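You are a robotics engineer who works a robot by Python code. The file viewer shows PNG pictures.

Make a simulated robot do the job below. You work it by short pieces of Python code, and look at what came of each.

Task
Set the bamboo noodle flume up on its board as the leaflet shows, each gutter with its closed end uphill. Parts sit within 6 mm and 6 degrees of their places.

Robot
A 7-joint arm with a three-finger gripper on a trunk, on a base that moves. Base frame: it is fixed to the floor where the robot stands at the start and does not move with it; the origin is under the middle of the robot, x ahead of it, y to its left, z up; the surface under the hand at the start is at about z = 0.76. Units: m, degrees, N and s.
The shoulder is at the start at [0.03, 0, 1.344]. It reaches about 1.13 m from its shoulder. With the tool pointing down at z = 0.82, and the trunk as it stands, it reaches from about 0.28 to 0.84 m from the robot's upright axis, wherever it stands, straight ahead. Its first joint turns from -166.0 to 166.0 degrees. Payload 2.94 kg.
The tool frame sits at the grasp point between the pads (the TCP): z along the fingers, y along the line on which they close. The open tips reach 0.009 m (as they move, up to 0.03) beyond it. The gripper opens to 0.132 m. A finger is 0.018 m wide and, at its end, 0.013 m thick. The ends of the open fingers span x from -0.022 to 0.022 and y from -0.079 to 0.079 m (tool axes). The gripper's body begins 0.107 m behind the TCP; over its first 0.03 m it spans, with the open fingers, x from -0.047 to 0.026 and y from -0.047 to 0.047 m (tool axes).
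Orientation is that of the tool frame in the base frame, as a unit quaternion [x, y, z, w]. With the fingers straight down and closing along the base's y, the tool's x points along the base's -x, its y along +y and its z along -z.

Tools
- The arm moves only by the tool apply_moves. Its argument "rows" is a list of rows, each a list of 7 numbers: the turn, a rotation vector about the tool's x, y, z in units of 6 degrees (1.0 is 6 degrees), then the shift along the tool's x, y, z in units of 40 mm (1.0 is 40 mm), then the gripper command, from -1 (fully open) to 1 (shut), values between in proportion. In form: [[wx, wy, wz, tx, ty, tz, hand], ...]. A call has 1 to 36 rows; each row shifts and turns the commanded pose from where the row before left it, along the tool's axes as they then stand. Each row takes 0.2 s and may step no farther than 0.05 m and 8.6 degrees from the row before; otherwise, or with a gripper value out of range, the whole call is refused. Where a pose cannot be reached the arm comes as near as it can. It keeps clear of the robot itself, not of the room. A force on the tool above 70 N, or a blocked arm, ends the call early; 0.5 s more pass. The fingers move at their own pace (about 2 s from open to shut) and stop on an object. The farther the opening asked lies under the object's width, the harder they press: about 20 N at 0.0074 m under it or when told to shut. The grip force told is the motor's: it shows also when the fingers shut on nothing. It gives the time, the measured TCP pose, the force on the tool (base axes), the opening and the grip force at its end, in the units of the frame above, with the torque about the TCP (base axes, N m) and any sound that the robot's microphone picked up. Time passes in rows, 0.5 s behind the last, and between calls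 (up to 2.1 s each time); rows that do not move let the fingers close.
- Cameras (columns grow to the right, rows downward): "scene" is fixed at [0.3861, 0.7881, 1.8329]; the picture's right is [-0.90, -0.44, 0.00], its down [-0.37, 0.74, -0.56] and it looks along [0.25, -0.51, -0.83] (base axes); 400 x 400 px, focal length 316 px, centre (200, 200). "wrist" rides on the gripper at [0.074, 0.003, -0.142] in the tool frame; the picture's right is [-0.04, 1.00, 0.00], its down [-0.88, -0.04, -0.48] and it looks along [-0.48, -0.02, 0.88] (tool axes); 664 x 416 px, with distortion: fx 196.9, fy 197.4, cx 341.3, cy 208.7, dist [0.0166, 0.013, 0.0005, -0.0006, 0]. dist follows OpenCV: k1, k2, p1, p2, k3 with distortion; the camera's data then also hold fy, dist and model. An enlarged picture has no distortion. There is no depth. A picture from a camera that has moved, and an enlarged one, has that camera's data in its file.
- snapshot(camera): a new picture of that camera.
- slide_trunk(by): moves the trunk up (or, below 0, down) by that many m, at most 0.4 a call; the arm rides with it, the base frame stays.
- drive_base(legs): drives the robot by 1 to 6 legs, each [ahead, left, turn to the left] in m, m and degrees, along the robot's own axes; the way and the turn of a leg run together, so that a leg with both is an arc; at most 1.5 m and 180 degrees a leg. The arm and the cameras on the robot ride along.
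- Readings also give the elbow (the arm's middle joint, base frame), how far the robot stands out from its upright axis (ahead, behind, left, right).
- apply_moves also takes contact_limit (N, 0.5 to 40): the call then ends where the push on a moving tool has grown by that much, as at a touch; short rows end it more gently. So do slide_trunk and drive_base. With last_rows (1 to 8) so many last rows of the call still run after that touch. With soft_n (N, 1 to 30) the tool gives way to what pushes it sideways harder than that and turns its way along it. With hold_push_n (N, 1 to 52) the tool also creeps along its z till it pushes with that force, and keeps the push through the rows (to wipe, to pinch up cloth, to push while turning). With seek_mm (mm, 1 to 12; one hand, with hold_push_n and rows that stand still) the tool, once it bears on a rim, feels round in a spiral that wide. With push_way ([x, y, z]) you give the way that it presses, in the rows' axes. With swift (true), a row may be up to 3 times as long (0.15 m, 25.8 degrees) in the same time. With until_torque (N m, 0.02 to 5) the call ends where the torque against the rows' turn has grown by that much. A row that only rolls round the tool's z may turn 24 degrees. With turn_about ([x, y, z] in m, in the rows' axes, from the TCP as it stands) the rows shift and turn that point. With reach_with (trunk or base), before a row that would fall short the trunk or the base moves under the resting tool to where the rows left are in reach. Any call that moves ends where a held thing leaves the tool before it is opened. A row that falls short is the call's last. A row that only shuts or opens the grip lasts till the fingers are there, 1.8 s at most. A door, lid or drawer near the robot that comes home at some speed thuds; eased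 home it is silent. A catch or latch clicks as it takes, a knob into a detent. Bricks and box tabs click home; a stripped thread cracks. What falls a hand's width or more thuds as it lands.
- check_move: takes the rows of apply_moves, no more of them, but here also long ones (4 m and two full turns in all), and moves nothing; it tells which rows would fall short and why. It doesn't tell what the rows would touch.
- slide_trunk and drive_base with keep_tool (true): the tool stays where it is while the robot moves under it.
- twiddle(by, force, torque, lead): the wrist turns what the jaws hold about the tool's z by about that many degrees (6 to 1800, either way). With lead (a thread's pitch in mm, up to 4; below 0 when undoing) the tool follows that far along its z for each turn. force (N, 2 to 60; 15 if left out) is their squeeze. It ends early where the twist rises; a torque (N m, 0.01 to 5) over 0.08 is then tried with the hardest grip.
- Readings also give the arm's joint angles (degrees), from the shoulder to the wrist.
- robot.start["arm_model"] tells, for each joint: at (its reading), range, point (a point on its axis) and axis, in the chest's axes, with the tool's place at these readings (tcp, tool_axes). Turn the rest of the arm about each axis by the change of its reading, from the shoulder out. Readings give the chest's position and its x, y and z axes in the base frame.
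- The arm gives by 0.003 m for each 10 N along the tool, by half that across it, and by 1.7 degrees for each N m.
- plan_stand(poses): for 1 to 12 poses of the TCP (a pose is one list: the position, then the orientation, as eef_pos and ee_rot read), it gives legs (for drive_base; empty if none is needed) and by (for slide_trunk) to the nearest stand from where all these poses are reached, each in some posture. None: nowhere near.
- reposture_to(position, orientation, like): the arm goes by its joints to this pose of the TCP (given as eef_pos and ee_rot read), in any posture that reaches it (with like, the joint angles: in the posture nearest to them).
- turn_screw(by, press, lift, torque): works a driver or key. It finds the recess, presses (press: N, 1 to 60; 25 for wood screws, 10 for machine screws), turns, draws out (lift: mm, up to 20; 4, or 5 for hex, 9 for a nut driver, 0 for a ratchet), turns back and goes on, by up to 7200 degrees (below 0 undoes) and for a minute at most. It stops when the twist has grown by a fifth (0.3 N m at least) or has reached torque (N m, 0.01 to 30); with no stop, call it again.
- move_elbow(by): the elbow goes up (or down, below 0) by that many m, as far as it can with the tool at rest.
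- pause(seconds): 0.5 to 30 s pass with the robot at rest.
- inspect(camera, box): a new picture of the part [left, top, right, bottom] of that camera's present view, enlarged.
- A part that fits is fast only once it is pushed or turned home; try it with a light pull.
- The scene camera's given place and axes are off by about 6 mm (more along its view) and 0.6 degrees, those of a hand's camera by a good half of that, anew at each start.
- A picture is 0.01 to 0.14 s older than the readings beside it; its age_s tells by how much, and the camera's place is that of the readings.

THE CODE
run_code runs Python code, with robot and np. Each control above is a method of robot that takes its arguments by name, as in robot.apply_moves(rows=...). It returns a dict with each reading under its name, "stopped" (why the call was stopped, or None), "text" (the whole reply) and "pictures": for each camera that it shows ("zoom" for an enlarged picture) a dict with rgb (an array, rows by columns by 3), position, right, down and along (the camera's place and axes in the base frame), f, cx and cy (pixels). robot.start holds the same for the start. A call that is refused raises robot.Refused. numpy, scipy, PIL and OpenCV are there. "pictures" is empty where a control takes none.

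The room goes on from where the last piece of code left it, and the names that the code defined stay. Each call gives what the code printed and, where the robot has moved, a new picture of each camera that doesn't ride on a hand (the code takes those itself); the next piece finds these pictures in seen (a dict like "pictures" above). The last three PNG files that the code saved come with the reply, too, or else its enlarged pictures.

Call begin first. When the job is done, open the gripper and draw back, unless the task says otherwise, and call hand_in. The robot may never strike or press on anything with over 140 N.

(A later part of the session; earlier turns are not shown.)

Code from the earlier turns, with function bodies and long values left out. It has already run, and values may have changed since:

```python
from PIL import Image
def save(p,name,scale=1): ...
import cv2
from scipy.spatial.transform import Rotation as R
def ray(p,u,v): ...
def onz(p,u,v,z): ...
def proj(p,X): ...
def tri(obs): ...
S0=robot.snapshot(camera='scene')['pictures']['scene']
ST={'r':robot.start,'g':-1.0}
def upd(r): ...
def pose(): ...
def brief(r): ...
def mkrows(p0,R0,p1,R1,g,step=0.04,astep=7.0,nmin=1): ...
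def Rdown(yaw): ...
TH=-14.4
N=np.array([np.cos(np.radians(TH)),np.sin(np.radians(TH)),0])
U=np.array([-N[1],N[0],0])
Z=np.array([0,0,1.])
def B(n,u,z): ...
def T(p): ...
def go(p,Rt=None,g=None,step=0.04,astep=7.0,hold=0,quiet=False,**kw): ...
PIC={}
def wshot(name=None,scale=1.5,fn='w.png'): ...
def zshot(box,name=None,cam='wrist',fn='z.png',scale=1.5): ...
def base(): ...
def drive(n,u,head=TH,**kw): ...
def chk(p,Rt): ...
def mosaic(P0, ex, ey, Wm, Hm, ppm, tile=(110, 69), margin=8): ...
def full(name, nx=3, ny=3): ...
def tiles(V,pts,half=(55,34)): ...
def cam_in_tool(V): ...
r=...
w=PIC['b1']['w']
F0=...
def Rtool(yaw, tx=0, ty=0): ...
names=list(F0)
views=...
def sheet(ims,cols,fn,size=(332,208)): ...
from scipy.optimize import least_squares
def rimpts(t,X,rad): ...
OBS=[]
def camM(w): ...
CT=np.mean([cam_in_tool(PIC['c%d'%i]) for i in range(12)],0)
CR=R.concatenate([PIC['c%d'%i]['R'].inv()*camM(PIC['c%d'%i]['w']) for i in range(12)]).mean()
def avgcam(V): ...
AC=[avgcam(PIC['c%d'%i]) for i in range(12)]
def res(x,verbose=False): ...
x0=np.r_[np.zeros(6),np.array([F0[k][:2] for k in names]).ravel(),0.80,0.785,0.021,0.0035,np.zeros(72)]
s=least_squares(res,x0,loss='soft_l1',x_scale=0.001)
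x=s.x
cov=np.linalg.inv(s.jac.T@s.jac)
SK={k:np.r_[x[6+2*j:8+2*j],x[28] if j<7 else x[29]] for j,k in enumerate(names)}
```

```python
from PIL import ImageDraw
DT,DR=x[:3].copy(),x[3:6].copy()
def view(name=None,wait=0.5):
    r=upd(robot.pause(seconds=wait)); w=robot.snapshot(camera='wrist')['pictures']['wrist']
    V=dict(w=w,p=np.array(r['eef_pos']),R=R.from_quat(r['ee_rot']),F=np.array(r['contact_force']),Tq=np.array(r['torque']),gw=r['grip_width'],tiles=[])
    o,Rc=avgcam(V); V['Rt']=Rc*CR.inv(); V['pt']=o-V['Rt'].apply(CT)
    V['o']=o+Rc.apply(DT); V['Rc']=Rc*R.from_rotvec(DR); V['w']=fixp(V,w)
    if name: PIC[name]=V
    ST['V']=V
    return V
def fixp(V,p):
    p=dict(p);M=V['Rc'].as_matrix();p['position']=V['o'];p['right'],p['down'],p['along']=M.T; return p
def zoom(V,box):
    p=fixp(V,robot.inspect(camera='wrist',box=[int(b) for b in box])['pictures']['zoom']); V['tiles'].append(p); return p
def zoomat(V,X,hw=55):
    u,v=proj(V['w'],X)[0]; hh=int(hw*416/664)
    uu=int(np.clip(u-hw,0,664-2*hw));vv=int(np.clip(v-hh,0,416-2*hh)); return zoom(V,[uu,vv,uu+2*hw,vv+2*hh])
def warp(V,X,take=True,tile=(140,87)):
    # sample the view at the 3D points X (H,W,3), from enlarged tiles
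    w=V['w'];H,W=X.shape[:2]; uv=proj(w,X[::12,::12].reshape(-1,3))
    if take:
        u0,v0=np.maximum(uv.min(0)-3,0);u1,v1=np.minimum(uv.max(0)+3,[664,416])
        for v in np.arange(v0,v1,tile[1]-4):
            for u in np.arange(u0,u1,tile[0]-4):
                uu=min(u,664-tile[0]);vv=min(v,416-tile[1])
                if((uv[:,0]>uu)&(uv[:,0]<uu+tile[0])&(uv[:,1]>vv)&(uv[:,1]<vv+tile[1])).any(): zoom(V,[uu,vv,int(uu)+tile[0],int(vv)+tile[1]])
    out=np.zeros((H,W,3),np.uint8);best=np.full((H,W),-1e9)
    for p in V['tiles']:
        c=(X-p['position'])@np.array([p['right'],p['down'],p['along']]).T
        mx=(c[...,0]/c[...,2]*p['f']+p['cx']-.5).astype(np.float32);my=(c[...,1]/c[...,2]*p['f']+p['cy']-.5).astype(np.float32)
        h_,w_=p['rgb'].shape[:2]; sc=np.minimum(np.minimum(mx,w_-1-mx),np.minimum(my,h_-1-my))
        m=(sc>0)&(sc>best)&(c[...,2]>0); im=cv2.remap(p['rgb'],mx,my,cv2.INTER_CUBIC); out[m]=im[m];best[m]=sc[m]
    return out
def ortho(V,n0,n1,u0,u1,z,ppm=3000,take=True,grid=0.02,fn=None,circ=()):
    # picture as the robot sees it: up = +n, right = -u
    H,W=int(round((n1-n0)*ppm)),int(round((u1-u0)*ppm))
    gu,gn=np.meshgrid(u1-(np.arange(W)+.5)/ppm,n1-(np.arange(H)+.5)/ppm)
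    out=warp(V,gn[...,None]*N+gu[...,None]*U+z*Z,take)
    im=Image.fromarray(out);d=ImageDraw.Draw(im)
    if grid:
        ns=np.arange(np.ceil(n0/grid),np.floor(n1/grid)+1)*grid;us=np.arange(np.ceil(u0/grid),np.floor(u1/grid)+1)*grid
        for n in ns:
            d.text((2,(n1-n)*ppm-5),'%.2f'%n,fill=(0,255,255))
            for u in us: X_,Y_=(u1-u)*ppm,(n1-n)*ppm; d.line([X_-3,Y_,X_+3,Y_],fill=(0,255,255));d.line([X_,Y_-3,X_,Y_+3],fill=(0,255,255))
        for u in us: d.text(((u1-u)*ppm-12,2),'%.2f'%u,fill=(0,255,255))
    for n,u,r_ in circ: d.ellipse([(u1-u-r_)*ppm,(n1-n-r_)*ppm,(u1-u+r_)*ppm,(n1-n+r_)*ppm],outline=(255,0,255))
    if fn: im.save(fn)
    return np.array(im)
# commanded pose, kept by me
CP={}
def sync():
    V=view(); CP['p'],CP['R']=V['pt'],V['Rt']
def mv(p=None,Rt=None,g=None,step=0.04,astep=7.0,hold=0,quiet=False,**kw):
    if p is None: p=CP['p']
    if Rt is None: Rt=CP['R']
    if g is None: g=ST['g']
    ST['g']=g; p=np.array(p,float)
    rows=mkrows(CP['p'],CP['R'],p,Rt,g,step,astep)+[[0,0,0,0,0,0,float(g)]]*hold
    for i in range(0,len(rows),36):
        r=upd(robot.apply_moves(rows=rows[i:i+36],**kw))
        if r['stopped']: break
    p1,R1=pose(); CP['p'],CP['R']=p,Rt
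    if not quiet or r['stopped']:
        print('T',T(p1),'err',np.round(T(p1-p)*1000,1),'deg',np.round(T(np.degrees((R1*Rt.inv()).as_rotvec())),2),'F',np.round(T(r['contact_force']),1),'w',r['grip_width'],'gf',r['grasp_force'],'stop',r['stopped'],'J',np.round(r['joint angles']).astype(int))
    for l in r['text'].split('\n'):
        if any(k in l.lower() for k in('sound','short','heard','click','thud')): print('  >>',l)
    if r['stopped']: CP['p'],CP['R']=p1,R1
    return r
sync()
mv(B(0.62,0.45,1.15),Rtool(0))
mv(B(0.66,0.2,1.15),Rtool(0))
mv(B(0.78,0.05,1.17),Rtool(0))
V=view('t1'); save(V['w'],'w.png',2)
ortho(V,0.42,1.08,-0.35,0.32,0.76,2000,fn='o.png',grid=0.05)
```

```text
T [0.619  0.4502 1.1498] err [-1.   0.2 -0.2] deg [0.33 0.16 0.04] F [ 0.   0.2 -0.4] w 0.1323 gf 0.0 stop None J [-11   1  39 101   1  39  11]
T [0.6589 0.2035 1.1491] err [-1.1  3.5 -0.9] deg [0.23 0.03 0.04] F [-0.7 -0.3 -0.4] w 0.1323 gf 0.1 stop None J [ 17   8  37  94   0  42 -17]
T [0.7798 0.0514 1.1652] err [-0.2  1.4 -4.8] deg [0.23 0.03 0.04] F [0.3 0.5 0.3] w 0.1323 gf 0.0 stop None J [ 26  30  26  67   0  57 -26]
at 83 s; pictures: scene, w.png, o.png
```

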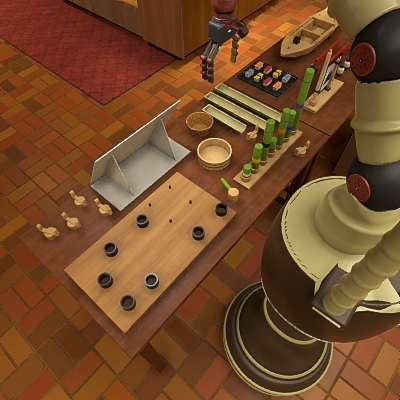

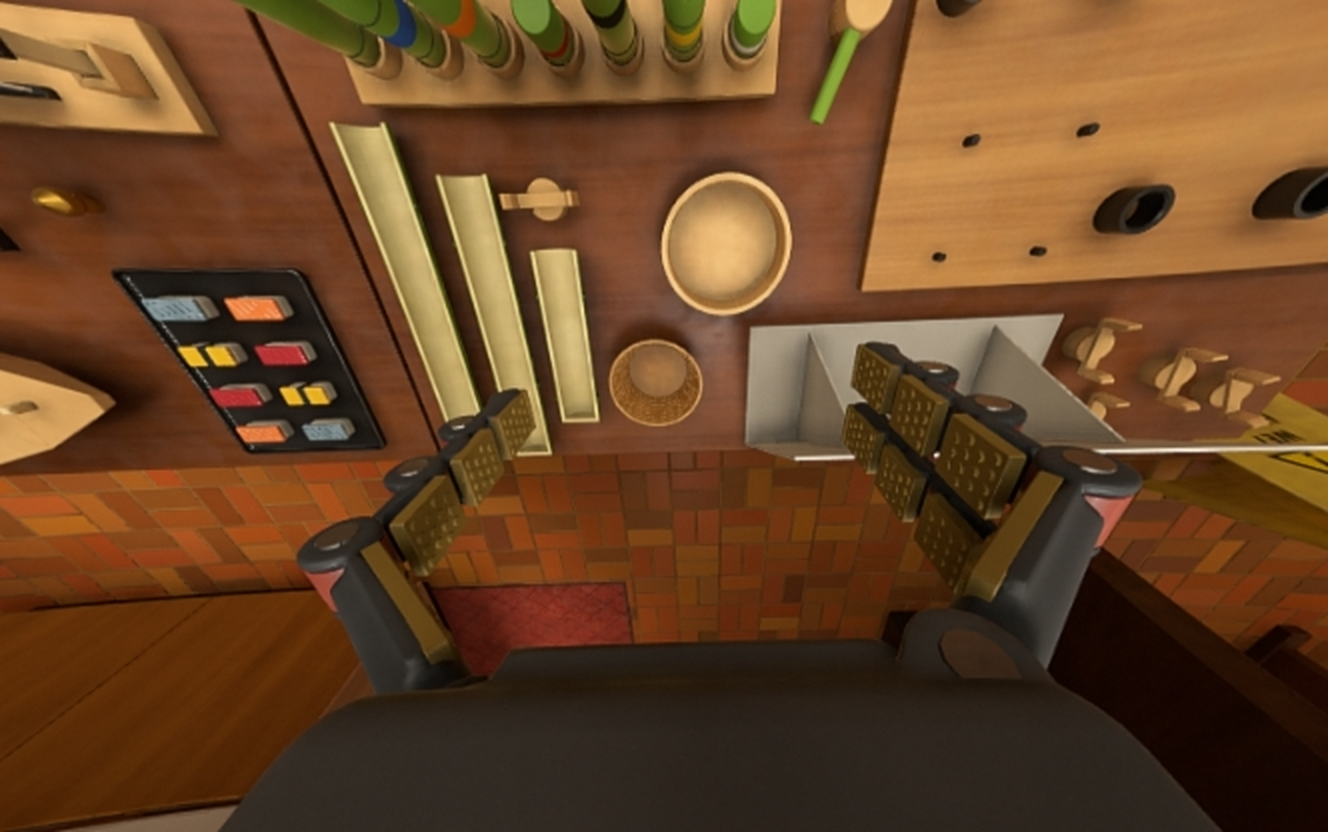

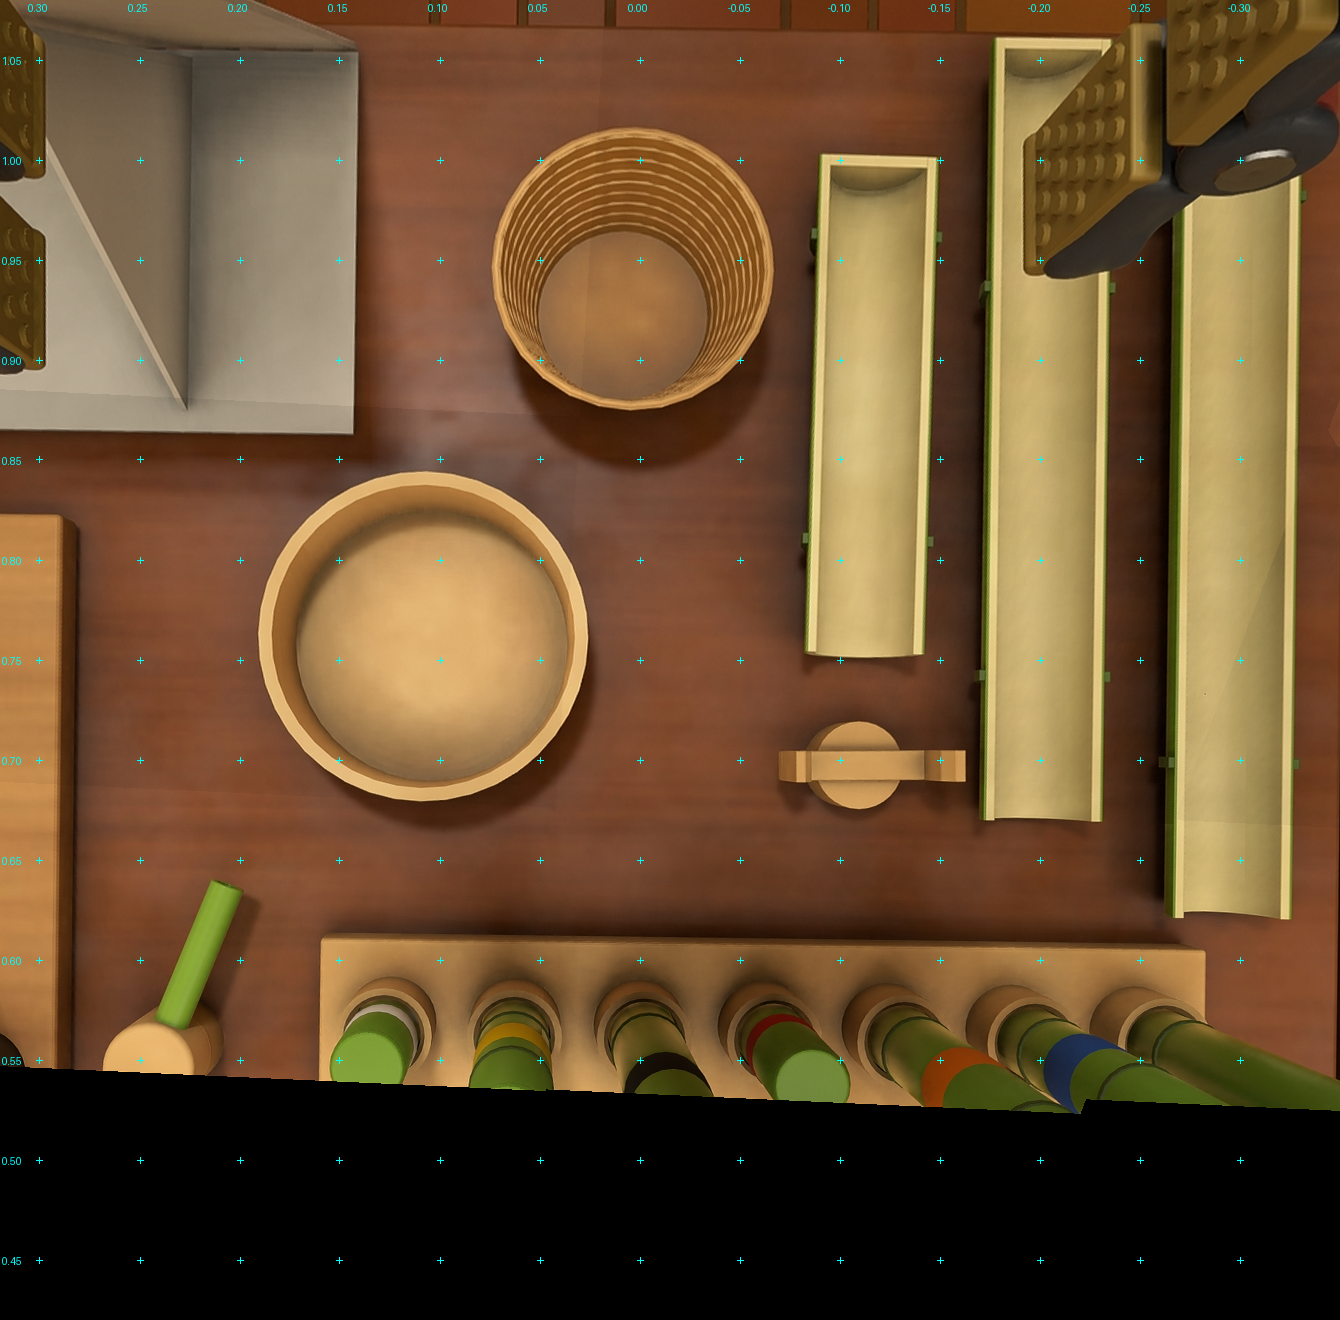

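```python
def perr(): 
    V=ST['V']; print('resid mm',np.round(T(V['pt']-CP['p'])*1000,1),'deg',np.round(T(np.degrees((V['Rt']*CP['R'].inv()).as_rotvec())),2),ST['r']['chest position'],ST['r']['trunk travel left (down, up)'])
perr(); view(wait=2); perr()
mv(hold=2); view(); perr()
mv(B(0.70,0.05,1.17),Rtool(0)); V=view('t2'); perr()
o2=ortho(V,0.42,1.08,-0.35,0.32,0.76,2000,fn='o2.png',grid=0.05)
mv(B(0.66,0.17,1.12),Rtool(-80)); V=view('t3'); perr()
o3=ortho(V,0.42,1.08,-0.35,0.32,0.76,2000,fn='o3.png',grid=0.05)
save(V['w'],'w.png',2)
```

```text
resid mm [-0.3  3.1 -4.4] deg [0.26 0.04 0.06] [0.2131, 0.3107, 1.3438] [-0.408, 0.132]
resid mm [-0.5  3.2 -4.2] deg [0.26 0.03 0.06] [0.213, 0.3108, 1.3438] [-0.408, 0.132]
T [0.7779 0.0539 1.1667] err [-2.1  3.9 -3.3] deg [0.23 0.03 0.04] F [-1.7  0.6 -0.4] w 0.1323 gf 0.1 stop None J [ 26  30  26  67   0  57 -26]
resid mm [-2.7  3.6 -2. ] deg [0.22 0.01 0.05] [0.213, 0.3108, 1.3438] [-0.408, 0.132]
T [0.6976 0.0519 1.168 ] err [-2.4  1.9 -2. ] deg [ 0.26 -0.2   0.15] F [-0.3  0.5 -0.7] w 0.1323 gf 0.1 stop None J [ 30  19  31  79   0  51 -30]
resid mm [-3.1  1.5 -2.3] deg [0.18 0.01 0.07] [0.212, 0.3118, 1.3431] [-0.408, 0.132]
T [0.6593 0.1726 1.1194] err [-0.7  2.6 -0.6] deg [ 0.35 -0.09  0.1 ] F [ 0.3  0.4 -0.5] w 0.1323 gf 0.1 stop None J [21 11 37 92  1 40 59]
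resid mm [-0.5  2.3  0.4] deg [ 0.41 -0.08  0.02] [0.2122, 0.3132, 1.3438] [-0.408, 0.132]
at 93 s; pictures: scene, o2.png, o3.png, w.png
```

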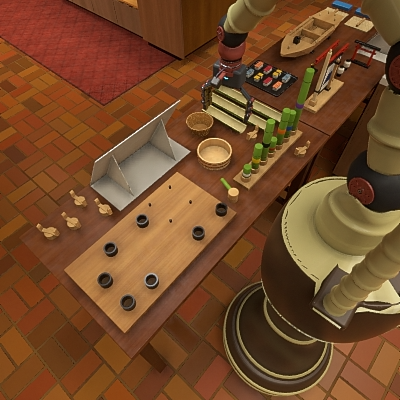

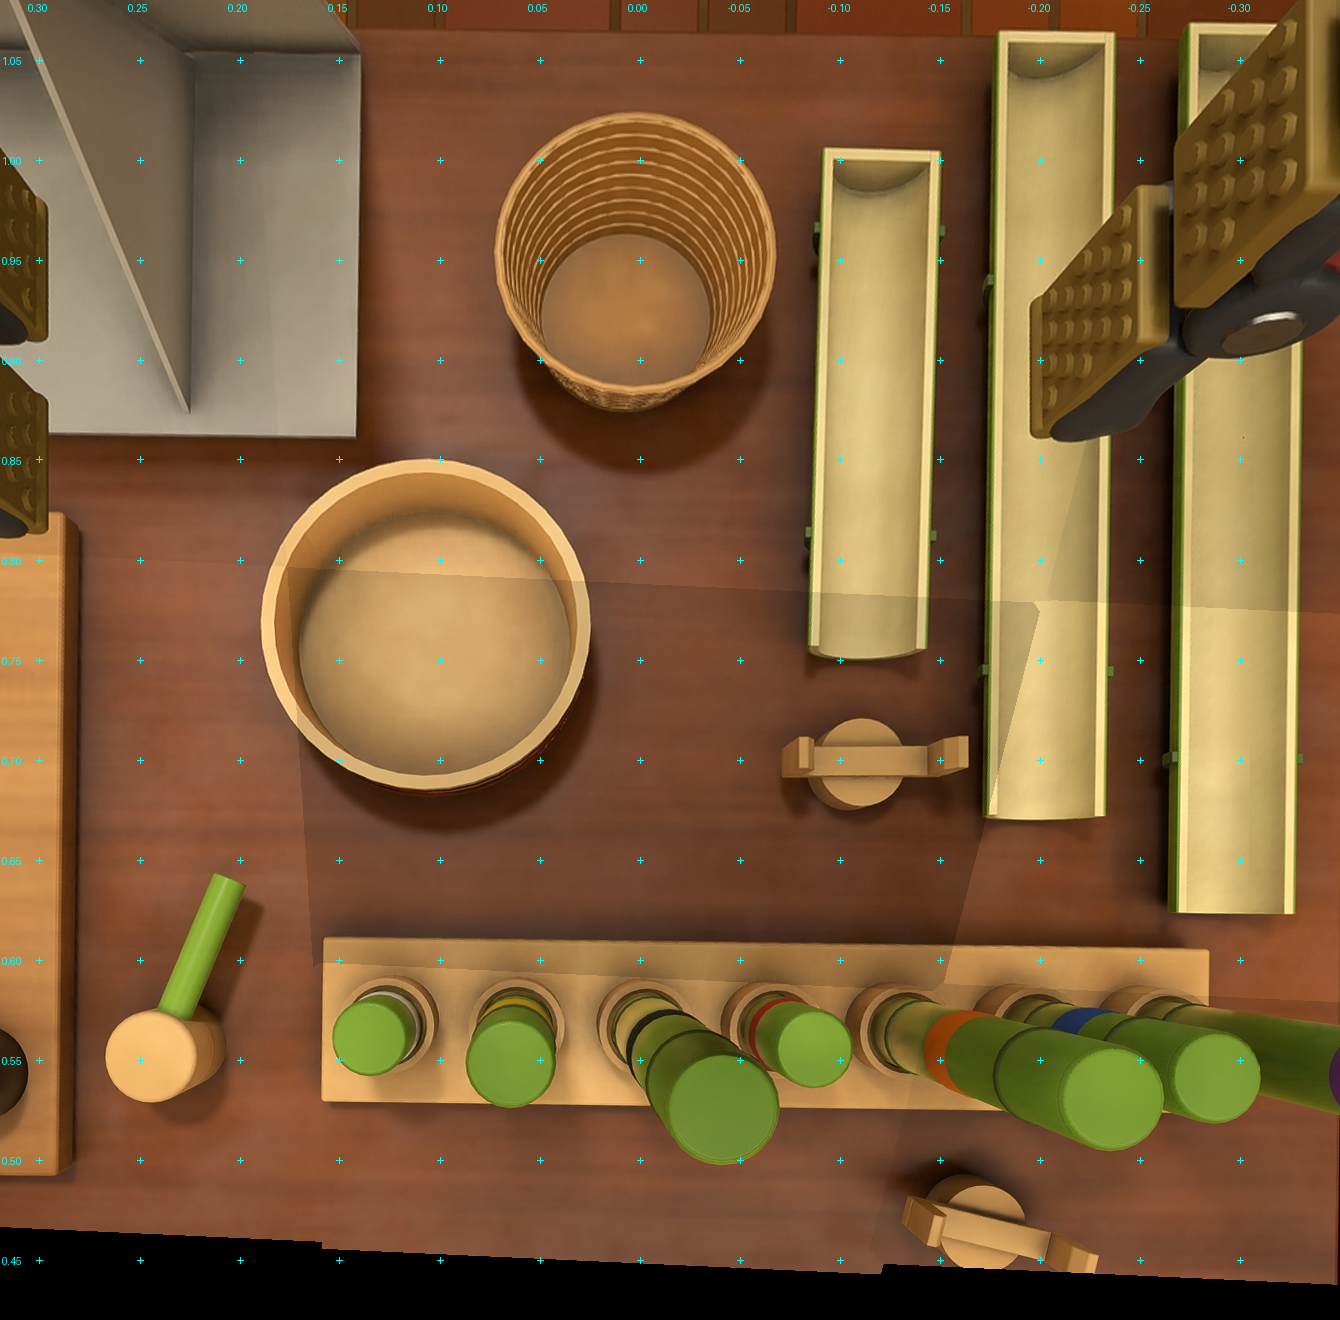

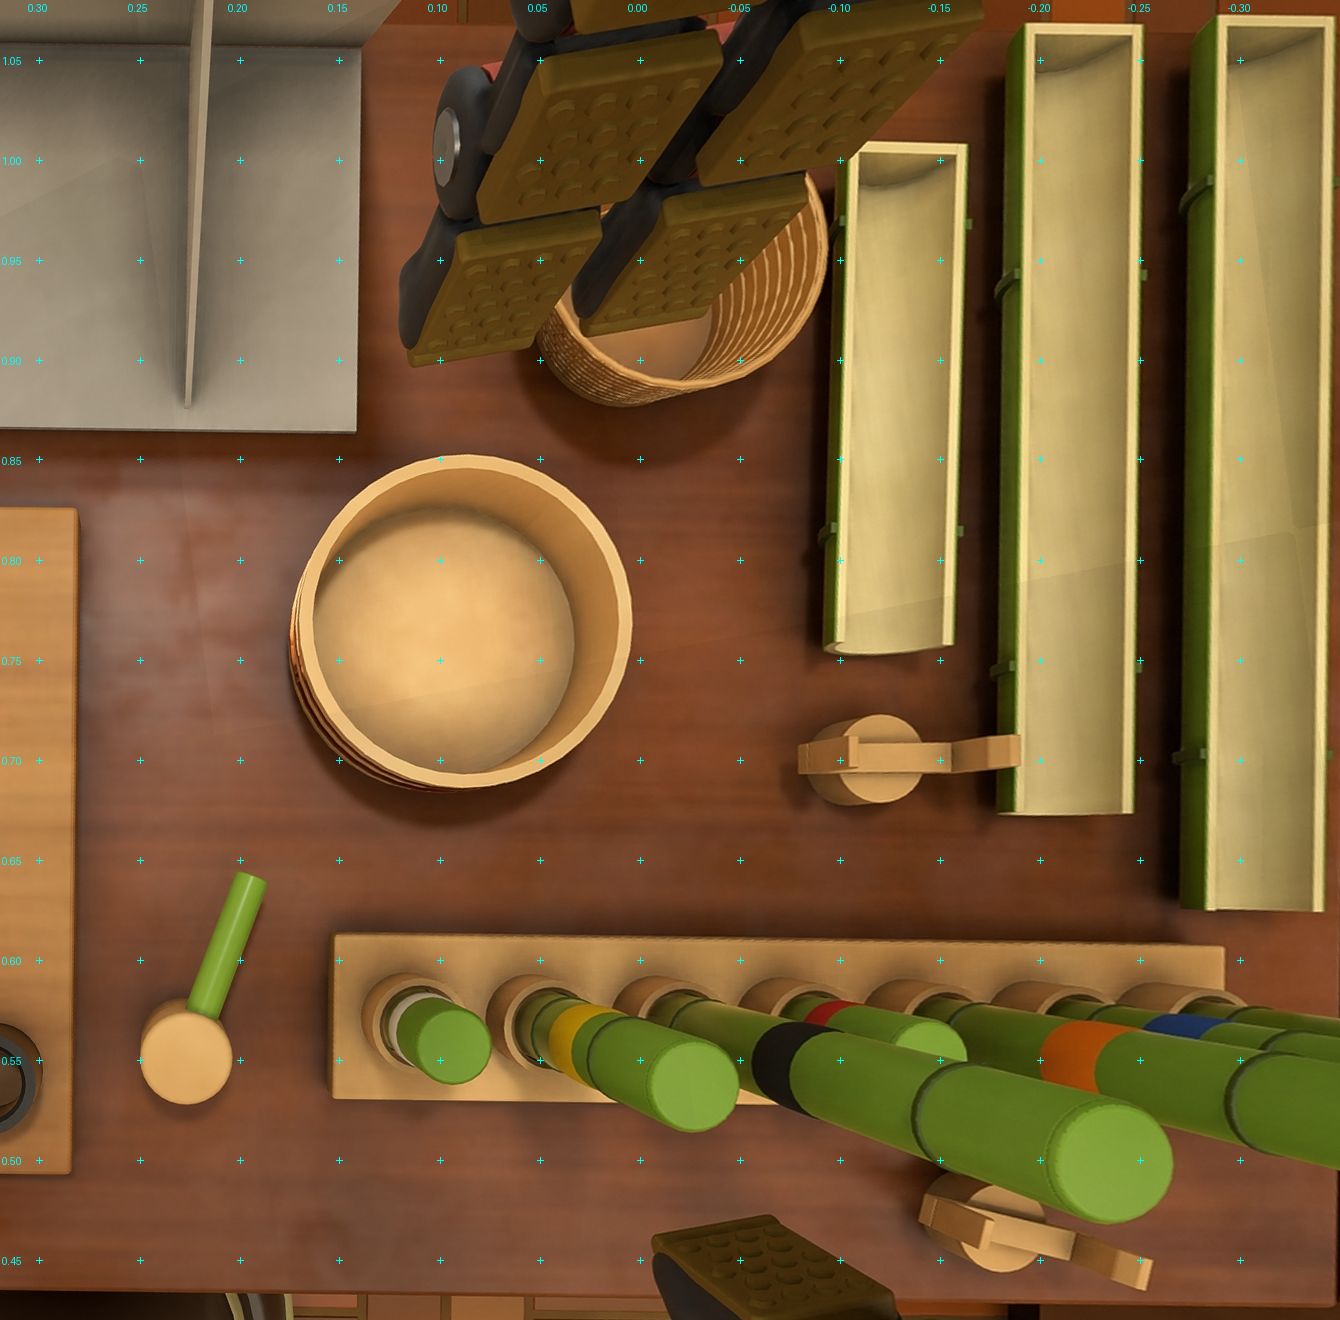

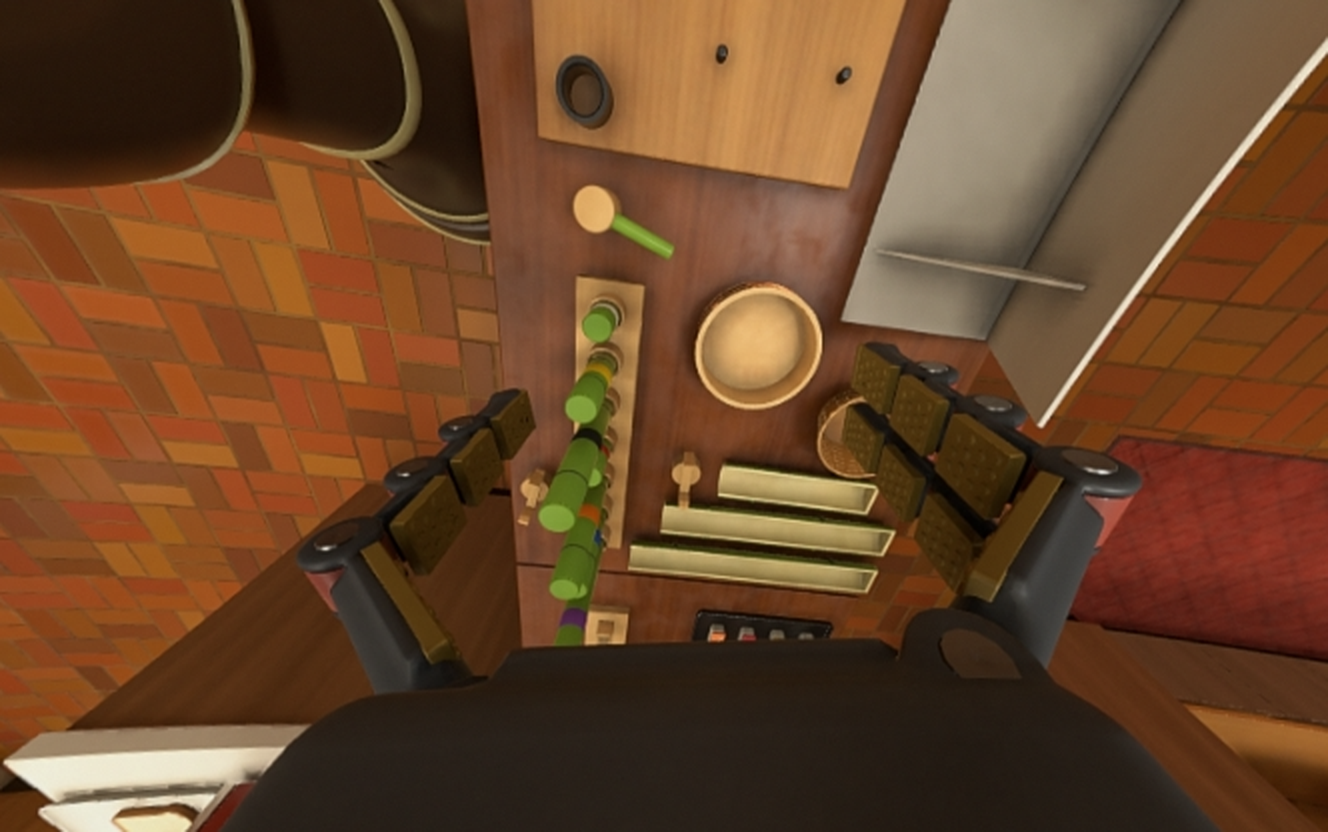

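```python
def otri(obs,n1=1.08,u1=0.32,ppm=2000,z=0.76):
    A=np.zeros((3,3));b=np.zeros(3);L=[]
    for nm,x_,y_ in obs:
        o=PIC[nm]['o'];P=B(n1-y_/ppm,u1-x_/ppm,z);d=(P-o)/np.linalg.norm(P-o);M=np.eye(3)-np.outer(d,d);A+=M;b+=M@o;L.append((M,o))
    X=np.linalg.solve(A,b); o=PIC[obs[0][0]]['o']
    return T(X),[round(float(np.linalg.norm(M@(X-o_)))*1000,1) for M,o_ in L],round((o[2]-X[2])/(o[2]-z),4)
for k,ob in dict(tub=[('t1',423,636),('t2',426,624.5),('t3',465,621)],
 tubfloor=[('t1',433,645),('t2',435,648),('t3',438,640)],
 basket=[('t1',633,268.5),('t2',635.5,253),('t3',684,250)],
 spout=[('t2',151,1055),('t3',186,1057)],spouttip=[('t1',228,886),('t2',230,880),('t3',252,877)],
 white=[('t2',371,1037),('t3',453,1046)],yellow=[('t2',511,1063),('t3',693,1086)],black=[('t2',723,1108),('t3',1115,1165)],
 gS_c1=[('t1',821,155),('t2',824,148),('t3',858,142)],gS_c2=[('t1',937,157),('t2',941,151),('t3',967,145)],gS_o1=[('t1',806,651),('t2',809,646),('t3',833,643)],gS_o2=[('t1',924,654),('t2',927,649),('t3',954,645)],
 gM_c2=[('t2',1115,33),('t3',1145,25)],gM_o2=[('t1',1102,821),('t2',1106,817),('t3',1134,813)],gL_o2=[('t1',1291,919),('t2',1295,914),('t3',1324,911)],
 stand=[('t1',353,434),('t2',356,437),('t3',357,432)],boardc=[('t1',62,516),('t2',65,513),('t3',77,509)],rack=[('t1',322,937),('t2',325,938),('t3',334,934)],
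 ).items(): print(k,*otri(ob))
```

```text
tub [0.7567 0.1028 0.808 ] [0.9, 1.6, 1.1] 0.912
tubfloor [0.757  0.1025 0.7645] [0.5, 2.1, 1.9] 0.9917
basket [0.9207 0.0078 0.8157] [0.9, 0.9, 0.2] 0.898
spout [0.5591 0.2286 0.8045] [0.9, 0.9] 0.9187
spouttip [0.6406 0.1972 0.7894] [0.6, 1.5, 1.3] 0.946
white [0.5725 0.1207 0.8504] [0.8, 0.8] 0.835
yellow [0.5715 0.0607 0.9212] [1.0, 1.0] 0.7056
black [0.5708 0.0007 1.0077] [0.8, 0.8] 0.5476
gS_c1 [ 0.9807 -0.0813  0.7985] [1.3, 1.5, 0.6] 0.9295
gS_c2 [ 0.985  -0.1386  0.7899] [1.2, 1.5, 0.8] 0.9451
gS_o1 [ 0.7515 -0.0769  0.7882] [1.1, 1.5, 0.8] 0.9484
gS_o2 [ 0.7498 -0.1321  0.7903] [1.1, 1.7, 1.1] 0.9444
gM_c2 [ 1.0405 -0.2217  0.7904] [1.1, 1.1] 0.9444
gM_o2 [ 0.6707 -0.2165  0.7904] [1.4, 2.0, 1.3] 0.9443
gL_o2 [ 0.6247 -0.3054  0.7908] [1.2, 1.8, 1.3] 0.9436
stand [0.8618 0.1423 0.7627] [0.9, 1.5, 1.0] 0.9951
boardc [0.8178 0.2801 0.7789] [0.7, 1.3, 0.9] 0.9654
rack [0.6129 0.1557 0.7724] [1.2, 1.7, 1.0] 0.9773
at 93 s; pictures: none, as the robot has not moved
```

```python
def G(wd): return float(np.clip(1-2*wd/0.1323,-1,1))
def grip(wd=None,g=None,n=1):
    g=G(wd) if g is None else g; ST['g']=g
    r=upd(robot.apply_moves(rows=[[0,0,0,0,0,0,g]]*n)); print('grip',r['grip_width'],r['grasp_force'],'F',np.round(T(r['contact_force']),1),r['stopped'] or '');
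    for l in r['text'].split('\n'):
        if any(k in l.lower() for k in('sound','heard','click','thud')): print('  >>',l)
    return r
def fine(p,Rt=None,it=2,tol=0.0009,**kw):
    p=np.array(p,float)
    if Rt is None: Rt=CP['R']
    mv(p,Rt,quiet=True,**kw)
    for i in range(it):
        V=view(); e=p-V['pt']; er=np.degrees((Rt*V['Rt'].inv()).as_rotvec())
        if np.linalg.norm(e)<tol and np.linalg.norm(er)<0.2: break
        CP['p'],CP['R']=V['pt'],V['Rt']; mv(p,Rt,quiet=True,hold=1)
    else: V=view()
    print('fine',T(V['pt']),'err',np.round(T(V['pt']-p)*1000,1),np.round(T(np.degrees((V['Rt']*Rt.inv()).as_rotvec())),2),'F',np.round(T(V['F']),1),'w',V['gw'],'J',np.round(ST['r']['joint angles']).astype(int)); return V
mv(B(0.64,0.58,1.05),Rtool(0))
for wd in [0.1323,0.08,0.05,0.03,0.008]:
    mv(B(0.64,0.58,0.825),Rtool(0),quiet=True); grip(wd,n=2); fine(B(0.64,0.58,0.82),Rtool(0))
    if wd in(0.03,0.008): save(ST['V']['w'],'g%d.png'%(wd*1000),1.5)
    r=mv(B(0.64,0.58,0.775),step=0.002,contact_limit=3); V=view(); print(wd,V['gw'],T(V['pt']),V['F']); CP['p']=V['pt'];CP['R']=V['Rt']
mv(B(0.64,0.58,0.85),Rtool(0))
```

```text
T [0.642  0.5811 1.0527] err [2.  1.1 2.7] deg [0.11 0.01 0.15] F [-0.4 -1.   0. ] w 0.1323 gf 0.1 stop None J [-24  16  40  90   0  33  24]
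grip 0.1323 0.1 F [ 0.5 -0.3  0.2] 
fine [0.64   0.5793 0.819 ] err [-0.  -0.7 -1. ] [ 0.08 -0.03  0.08] F [ 0.8 -0.5 -0.4] w 0.1323 J [-24  42  47  75   0  16  24]
T [0.6423 0.5772 0.7917] err [ 2.3 -2.8 16.7] deg [0.   0.   0.04] F [-0.6 -0.1  2.6] w 0.1323 gf 0.0 stop stopped in row 16: the force on the tool changed by as much as was asked; the commanded pose now lies on the row's line, as far along as the tool got J [-24  46  47  72   0  15  24]
0.1323 0.1323 [0.6418 0.5769 0.7914] [-1.1 -1.2  1.5]
grip 0.0799 0.1 F [0.9 0.1 0.4] 
fine [0.6392 0.5793 0.8208] err [-0.8 -0.7  0.8] [ 0.06 -0.14  0.07] F [-0.3 -1.1  0.5] w 0.0799 J [-24  42  47  75   0  16  24]
T [0.6398 0.5803 0.8105] err [-0.2  0.3 35.5] deg [ 0.01 -0.11  0.04] F [ 0.8 -0.4  0.1] w 0.0799 gf 0.1 stop stopped in row 7: the force on the tool changed by as much as was asked; the commanded pose now lies on the row's line, as far along as the tool got J [-24  43  47  74   0  16  24]
0.08 0.0799 [0.6394 0.5797 0.8102] [0.1 0.1 0.7]
grip 0.05 0.2 F [0.3 0.2 0.7] 
fine [0.6386 0.5802 0.8189] err [-1.4  0.2 -1.1] [-0.09  0.01  0.07] F [-0.3  0.4 -0.7] w 0.05 J [-24  42  46  75   0  16  25]
T [0.6401 0.5814 0.8128] err [ 0.1  1.4 37.8] deg [-0.11 -0.01  0.04] F [0.1 0.3 0.2] w 0.05 gf 0.0 stop stopped in row 6: the force on the tool changed by as much as was asked; the commanded pose now lies on the row's line, as far along as the tool got J [-24  43  46  74   0  16  25]
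0.05 0.05 [0.6398 0.5812 0.8123] [ 0.3 -0.2  0.3]
grip 0.0302 0.1 F [-0.2 -0.  -0.9] 
fine [0.6396 0.5798 0.8202] err [-0.4 -0.2  0.2] [-0.1   0.02  0.27] F [-0.5 -0.   0.5] w 0.0302 J [-24  42  46  75   0  16  25]
T [0.6394 0.5816 0.8124] err [-0.6  1.6 37.4] deg [-0.13  0.1   0.26] F [0.7 0.4 0.2] w 0.0302 gf 0.0 stop stopped in row 6: the force on the tool changed by as much as was asked; the commanded pose now lies on the row's line, as far along as the tool got J [-24  43  47  75   0  16  25]
0.03 0.0302 [0.6392 0.5805 0.8123] [-0.4  0.4  0.1]
grip 0.0079 0.1 F [ 0.3 -0.1  0. ] 
fine [0.641  0.5804 0.8189] err [ 1.   0.4 -1.1] [ 0.05  0.2  -0.13] F [-0.5 -0.6  0.8] w 0.0079 J [-24  42  46  75   1  16  24]
T [0.6438 0.5796 0.8107] err [ 3.8 -0.4 35.7] deg [ 0.08  0.24 -0.19] F [ 0.4 -0.9 -0.6] w 0.0079 gf 0.0 stop stopped in row 6: the force on the tool changed by as much as was asked; the commanded pose now lies on the row's line, as far along as the tool got J [-24  43  46  74   1  16  24]
0.008 0.0079 [0.6426 0.5791 0.8107] [ 0.1 -0.6  0.9]
T [0.6395 0.583  0.8487] err [-0.5  3.  -1.3] deg [-0.06 -0.47 -0.08] F [-0.1  0.5  0.9] w 0.0079 gf 0.1 stop None J [-24  38  46  78  -1  17  26]
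at 138 s; pictures: scene, g30.png, g8.png
```

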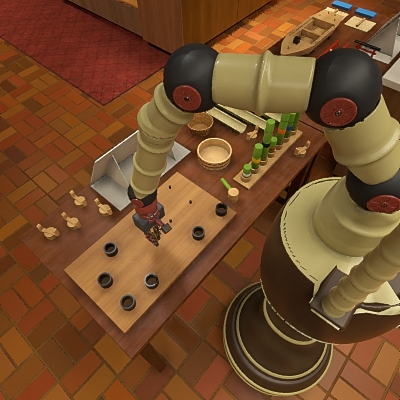

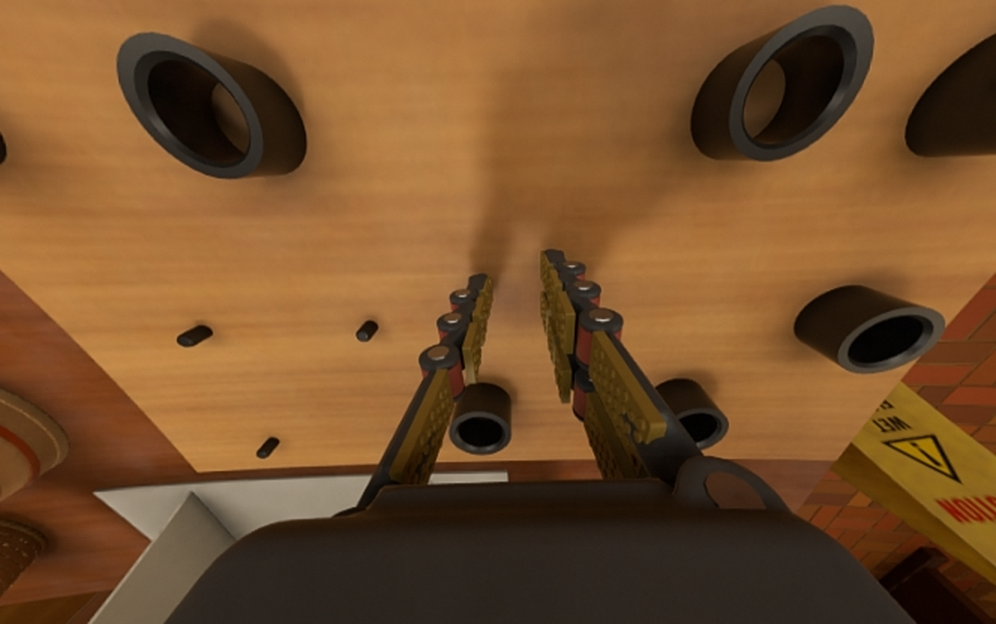

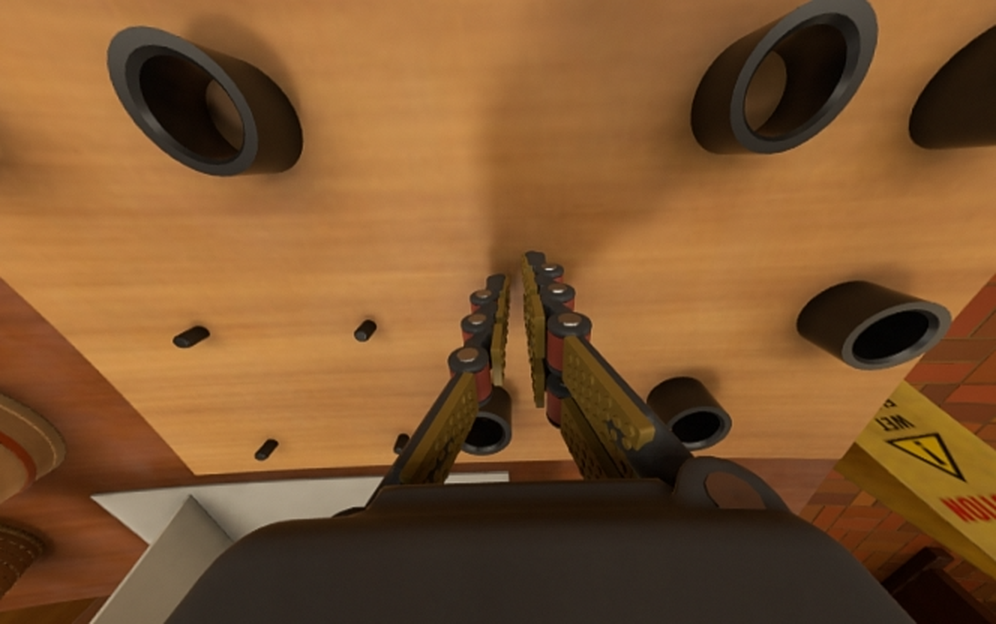

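```python
ZB=0.782;ZT=0.762
def fitcirc(V,c,r,z,dr=0.004,take=True,sign=0,chan=None,fixr=False,angs=None,ax=None):
    # c=(n,u). edge points on a level circle
    c=np.array(c[:2],float); th=np.radians(np.arange(0,360,3.0) if angs is None else np.array(angs,float))
    for it in range(2):
        rr=np.arange(r-dr,r+dr,0.0001)
        if take and it==0:
            g=np.linspace(-r-dr,r+dr,96);gn,gu=np.meshgrid(c[0]+g,c[1]+g); warp(V,gn[...,None]*N+gu[...,None]*U+z*Z,True,tile=(110,69))
        X=(c[0]+np.cos(th)[:,None]*rr)[...,None]*N+(c[1]+np.sin(th)[:,None]*rr)[...,None]*U+z*Z
        im=warp(V,X,False).astype(np.float32); valid=(im.sum(2)>0).all(1)
        im=cv2.GaussianBlur(im,(0,0),sigmaX=2.0,sigmaY=0.01); gr=np.gradient(im,axis=1)
        sc=np.linalg.norm(gr,axis=2) if chan is None else gr@np.array(chan,float)
        if sign: sc=sc*(np.sign(gr.sum(2))==sign)
        k=sc.argmax(1); ok=valid&(k>1)&(k<len(rr)-2)&(sc.max(1)>0.6)
        P=np.c_[c[0]+np.cos(th)*rr[k],c[1]+np.sin(th)*rr[k]][ok]
        best=None;rng=np.random.default_rng(0)
        for _ in range(400):
            q=P[rng.choice(len(P),3,replace=False)]
            try: s_=np.linalg.solve(np.c_[2*q,np.ones(3)],(q**2).sum(1))
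            except: continue
            r_=np.sqrt(max(s_[2]+s_[0]**2+s_[1]**2,0))
            if abs(r_-r)>(0.001 if fixr else dr): continue
            inl=np.abs(np.linalg.norm(P-s_[:2],axis=1)-r_)<0.0003
            if best is None or inl.sum()>best[0].sum(): best=(inl,s_[:2],r_)
        Q=P[best[0]]
        s_=least_squares(lambda x:np.linalg.norm(Q-x[:2],axis=1)-x[2],np.r_[best[1],best[2]]).x
        c=s_[:2]; rf=s_[2]
    return c,rf,int(best[0].sum())
mv(B(0.64,0.58,1.0),Rtool(0),g=G(0.04),quiet=True)
mv(B(0.685,0.3,1.0),Rtool(90),quiet=True)
V=fine(B(0.685,0.103,0.92),Rtool(90)); 
c,rf,k=fitcirc(V,(0.7567,0.1028),0.075,0.812,sign=-1); print(c,rf,k)
ortho(V,0.65,0.86,0.0,0.21,0.812,4000,take=False,fn='o.png',circ=[(*c,rf)]); save(V['w'],'w.png',1.5)
```

```text
fine [0.6846 0.1023 0.9208] err [-0.4 -0.7  0.8] [ 0.25  0.09 -0.37] F [ 0.1 -0.1 -0.3] w 0.0399 J [  26   36   40   76    1   27 -116]
[0.7556 0.1007] 0.07395471496622306 106
at 148 s; pictures: scene, o.png, w.png
```

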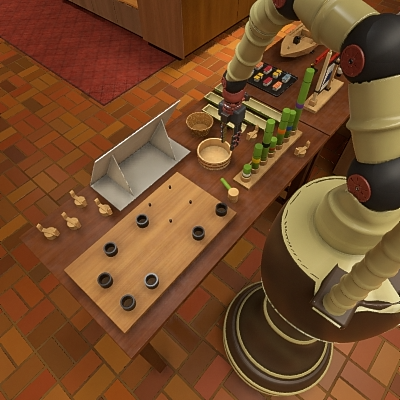

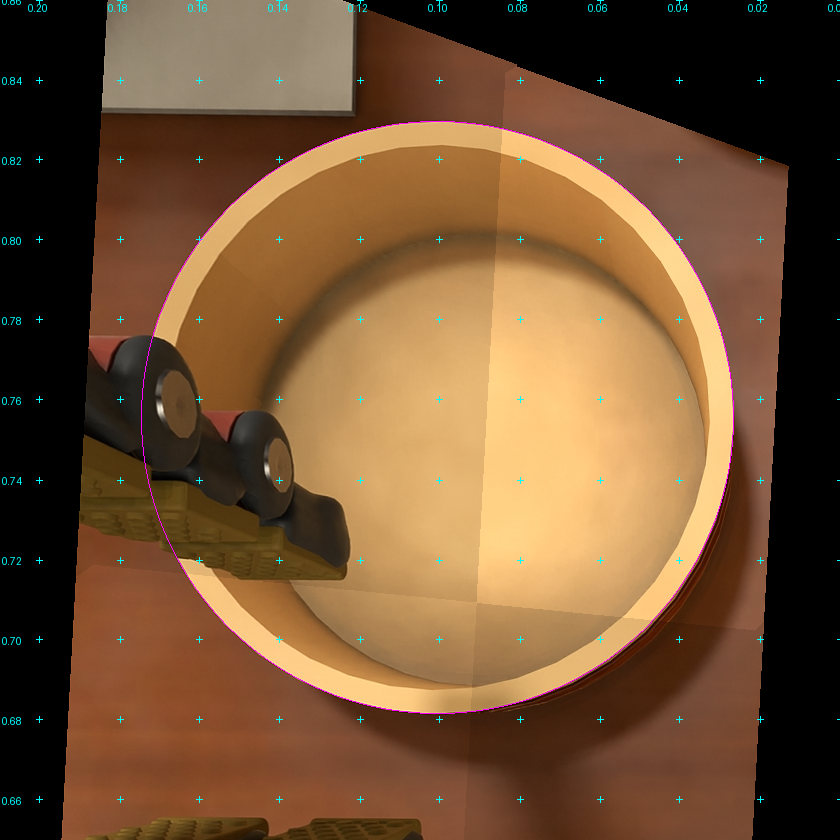

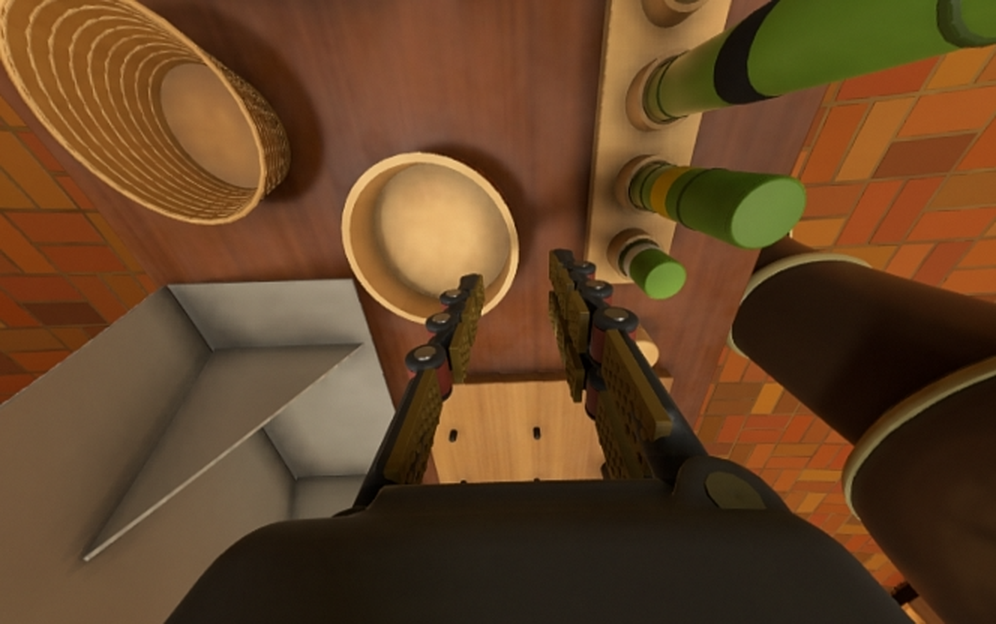

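```python
V=fine(B(0.6848,0.102,0.85),Rtool(90),g=G(0.034))
mv(B(0.6848,0.102,0.811),step=0.005,contact_limit=5)
V=view(); print(T(V['pt']))
c,rf,k=fitcirc(V,(0.7566,0.102),0.075,0.8085,sign=-1); print(c,rf,k)
grip(g=1,n=3); V=view(); print(T(V['pt']),V['gw'],V['F'],V['Tq'])
mv(CP['p']+[0,0,0.02],step=0.004); V=view(wait=1); print(T(V['pt']),V['gw'],V['F'],V['Tq'])
c,rf,k=fitcirc(V,(0.7566,0.102),0.075,0.8285,sign=-1); print(c,rf,k)
ortho(V,0.65,0.86,0.0,0.21,0.8285,4000,take=False,fn='o.png',circ=[(*c,rf)]); save(V['w'],'w.png',1.5)
```

```text
fine [0.684  0.1015 0.8499] err [-0.8 -0.5 -0.1] [-0.19 -0.09 -0.3 ] F [0.7 0.1 0. ] w 0.0335 J [  26   44   41   71    0   23 -115]
T [0.6856 0.1025 0.8396] err [ 0.8  0.5 28.6] deg [-0.14 -0.18 -0.3 ] F [ 0.6 -1.5  2.3] w 0.0335 gf 0.0 stop stopped in row 4: the force on the tool changed by as much as was asked; the commanded pose now lies on the row's line, as far along as the tool got J [  26   45   41   70    0   23 -115]
[0.6848 0.1024 0.8397]
[0.758  0.1041] 0.0712618287476144 9
grip 0.0002 16.8 F [0.1 0.1 0. ] 
[0.6865 0.1021 0.8398] 0.0002 [-0.2 -1.3  0. ] [-0.02  0.02  0.  ]
T [0.6851 0.1015 0.8582] err [-0.6 -1.1 -1.4] deg [-0.02  0.16 -0.  ] F [ 0.6 -0.2  0.2] w 0.0002 gf 16.6 stop None J [  26   43   41   72    0   24 -115]
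[0.6846 0.1011 0.8579] 0.0002 [1.  0.1 0.1] [ 0.   -0.01 -0.02]
[0.7598 0.1039] 0.07416404939150466 11
at 158 s; pictures: scene, o.png, w.png
```

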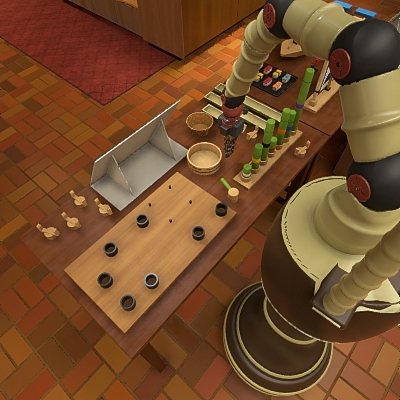

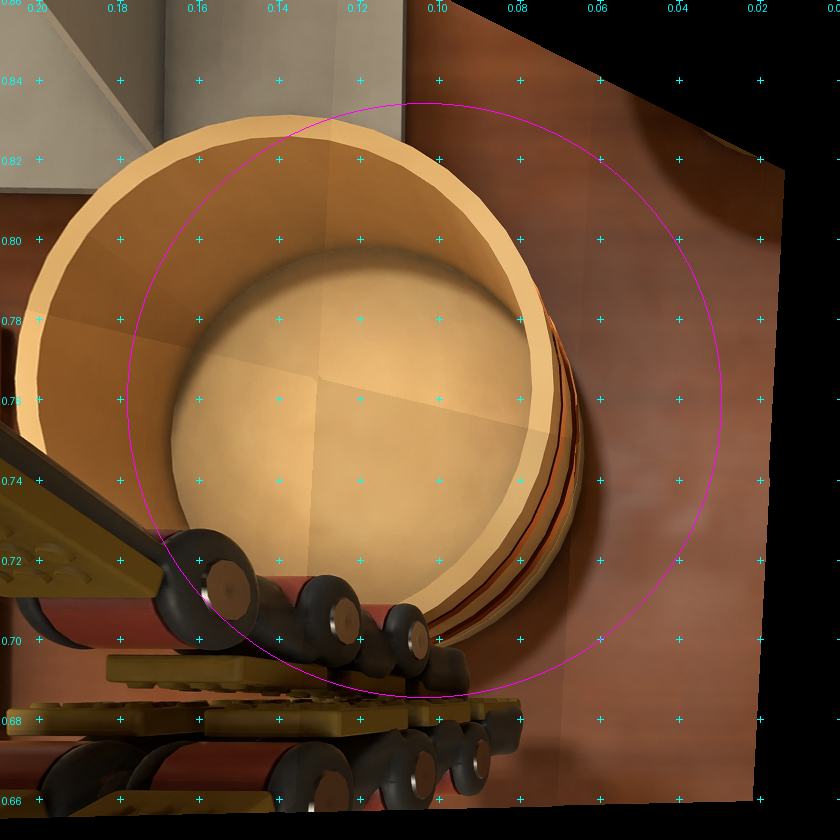

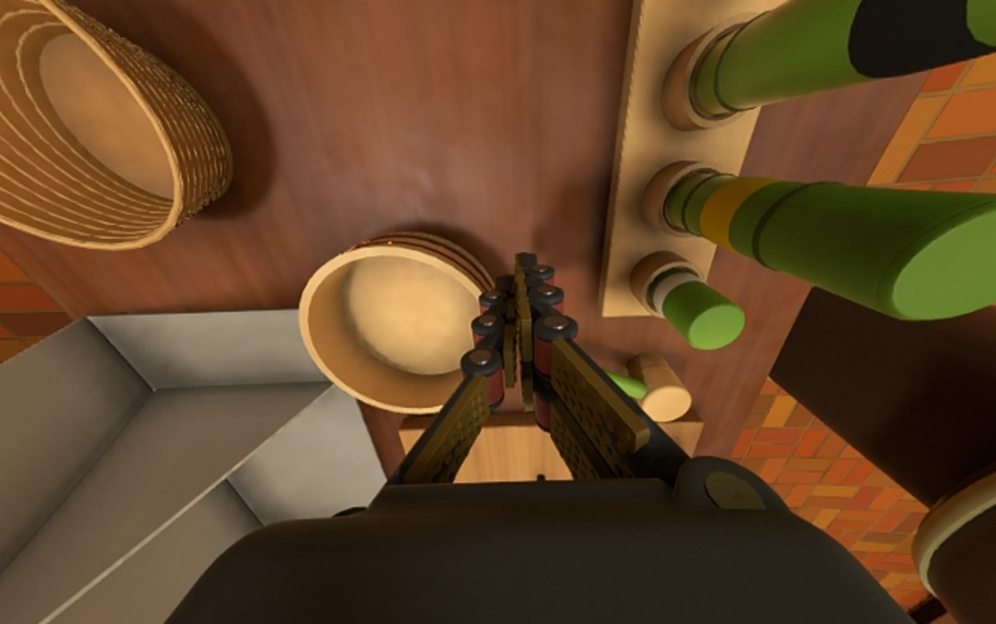

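```python
mv(B(0.685,0.103,0.92),Rtool(90),step=0.02,g=G(0.04))
V=fine(B(0.70,0.15,0.92),Rtool(90),step=0.02)
c,rf,k=fitcirc(V,(0.773,0.151),0.075,0.8085,sign=-1,dr=0.007); print(c,rf,k)
ortho(V,0.66,0.89,0.04,0.27,0.8085,4000,take=False,fn='o.png',circ=[(*c,rf)])
S1=robot.snapshot(camera='scene')['pictures']['scene']
d=np.abs(S1['rgb'].astype(int)-S0['rgb']).max(2).astype(np.uint8)
Image.fromarray(np.hstack([S0['rgb'],S1['rgb'],np.dstack([d]*3)])).resize((1800,600)).save('d.png')
```

```text
T [0.684  0.1023 0.9192] err [-1.  -0.7 -0.8] deg [0.37 0.29 0.18] F [ 0.7 -0.6 -0.4] w 0.0398 gf 0.0 stop None J [  26   36   40   76    0   28 -116]
fine [0.6996 0.1494 0.919 ] err [-0.4 -0.6 -1. ] [-0.01 -0.01  0.23] F [-0.4 -0.4  0.2] w 0.0398 J [  21   35   41   77    0   27 -111]
[0.7742 0.1518] 0.07509782384445535 98
at 164 s; pictures: scene, o.png, d.png
```

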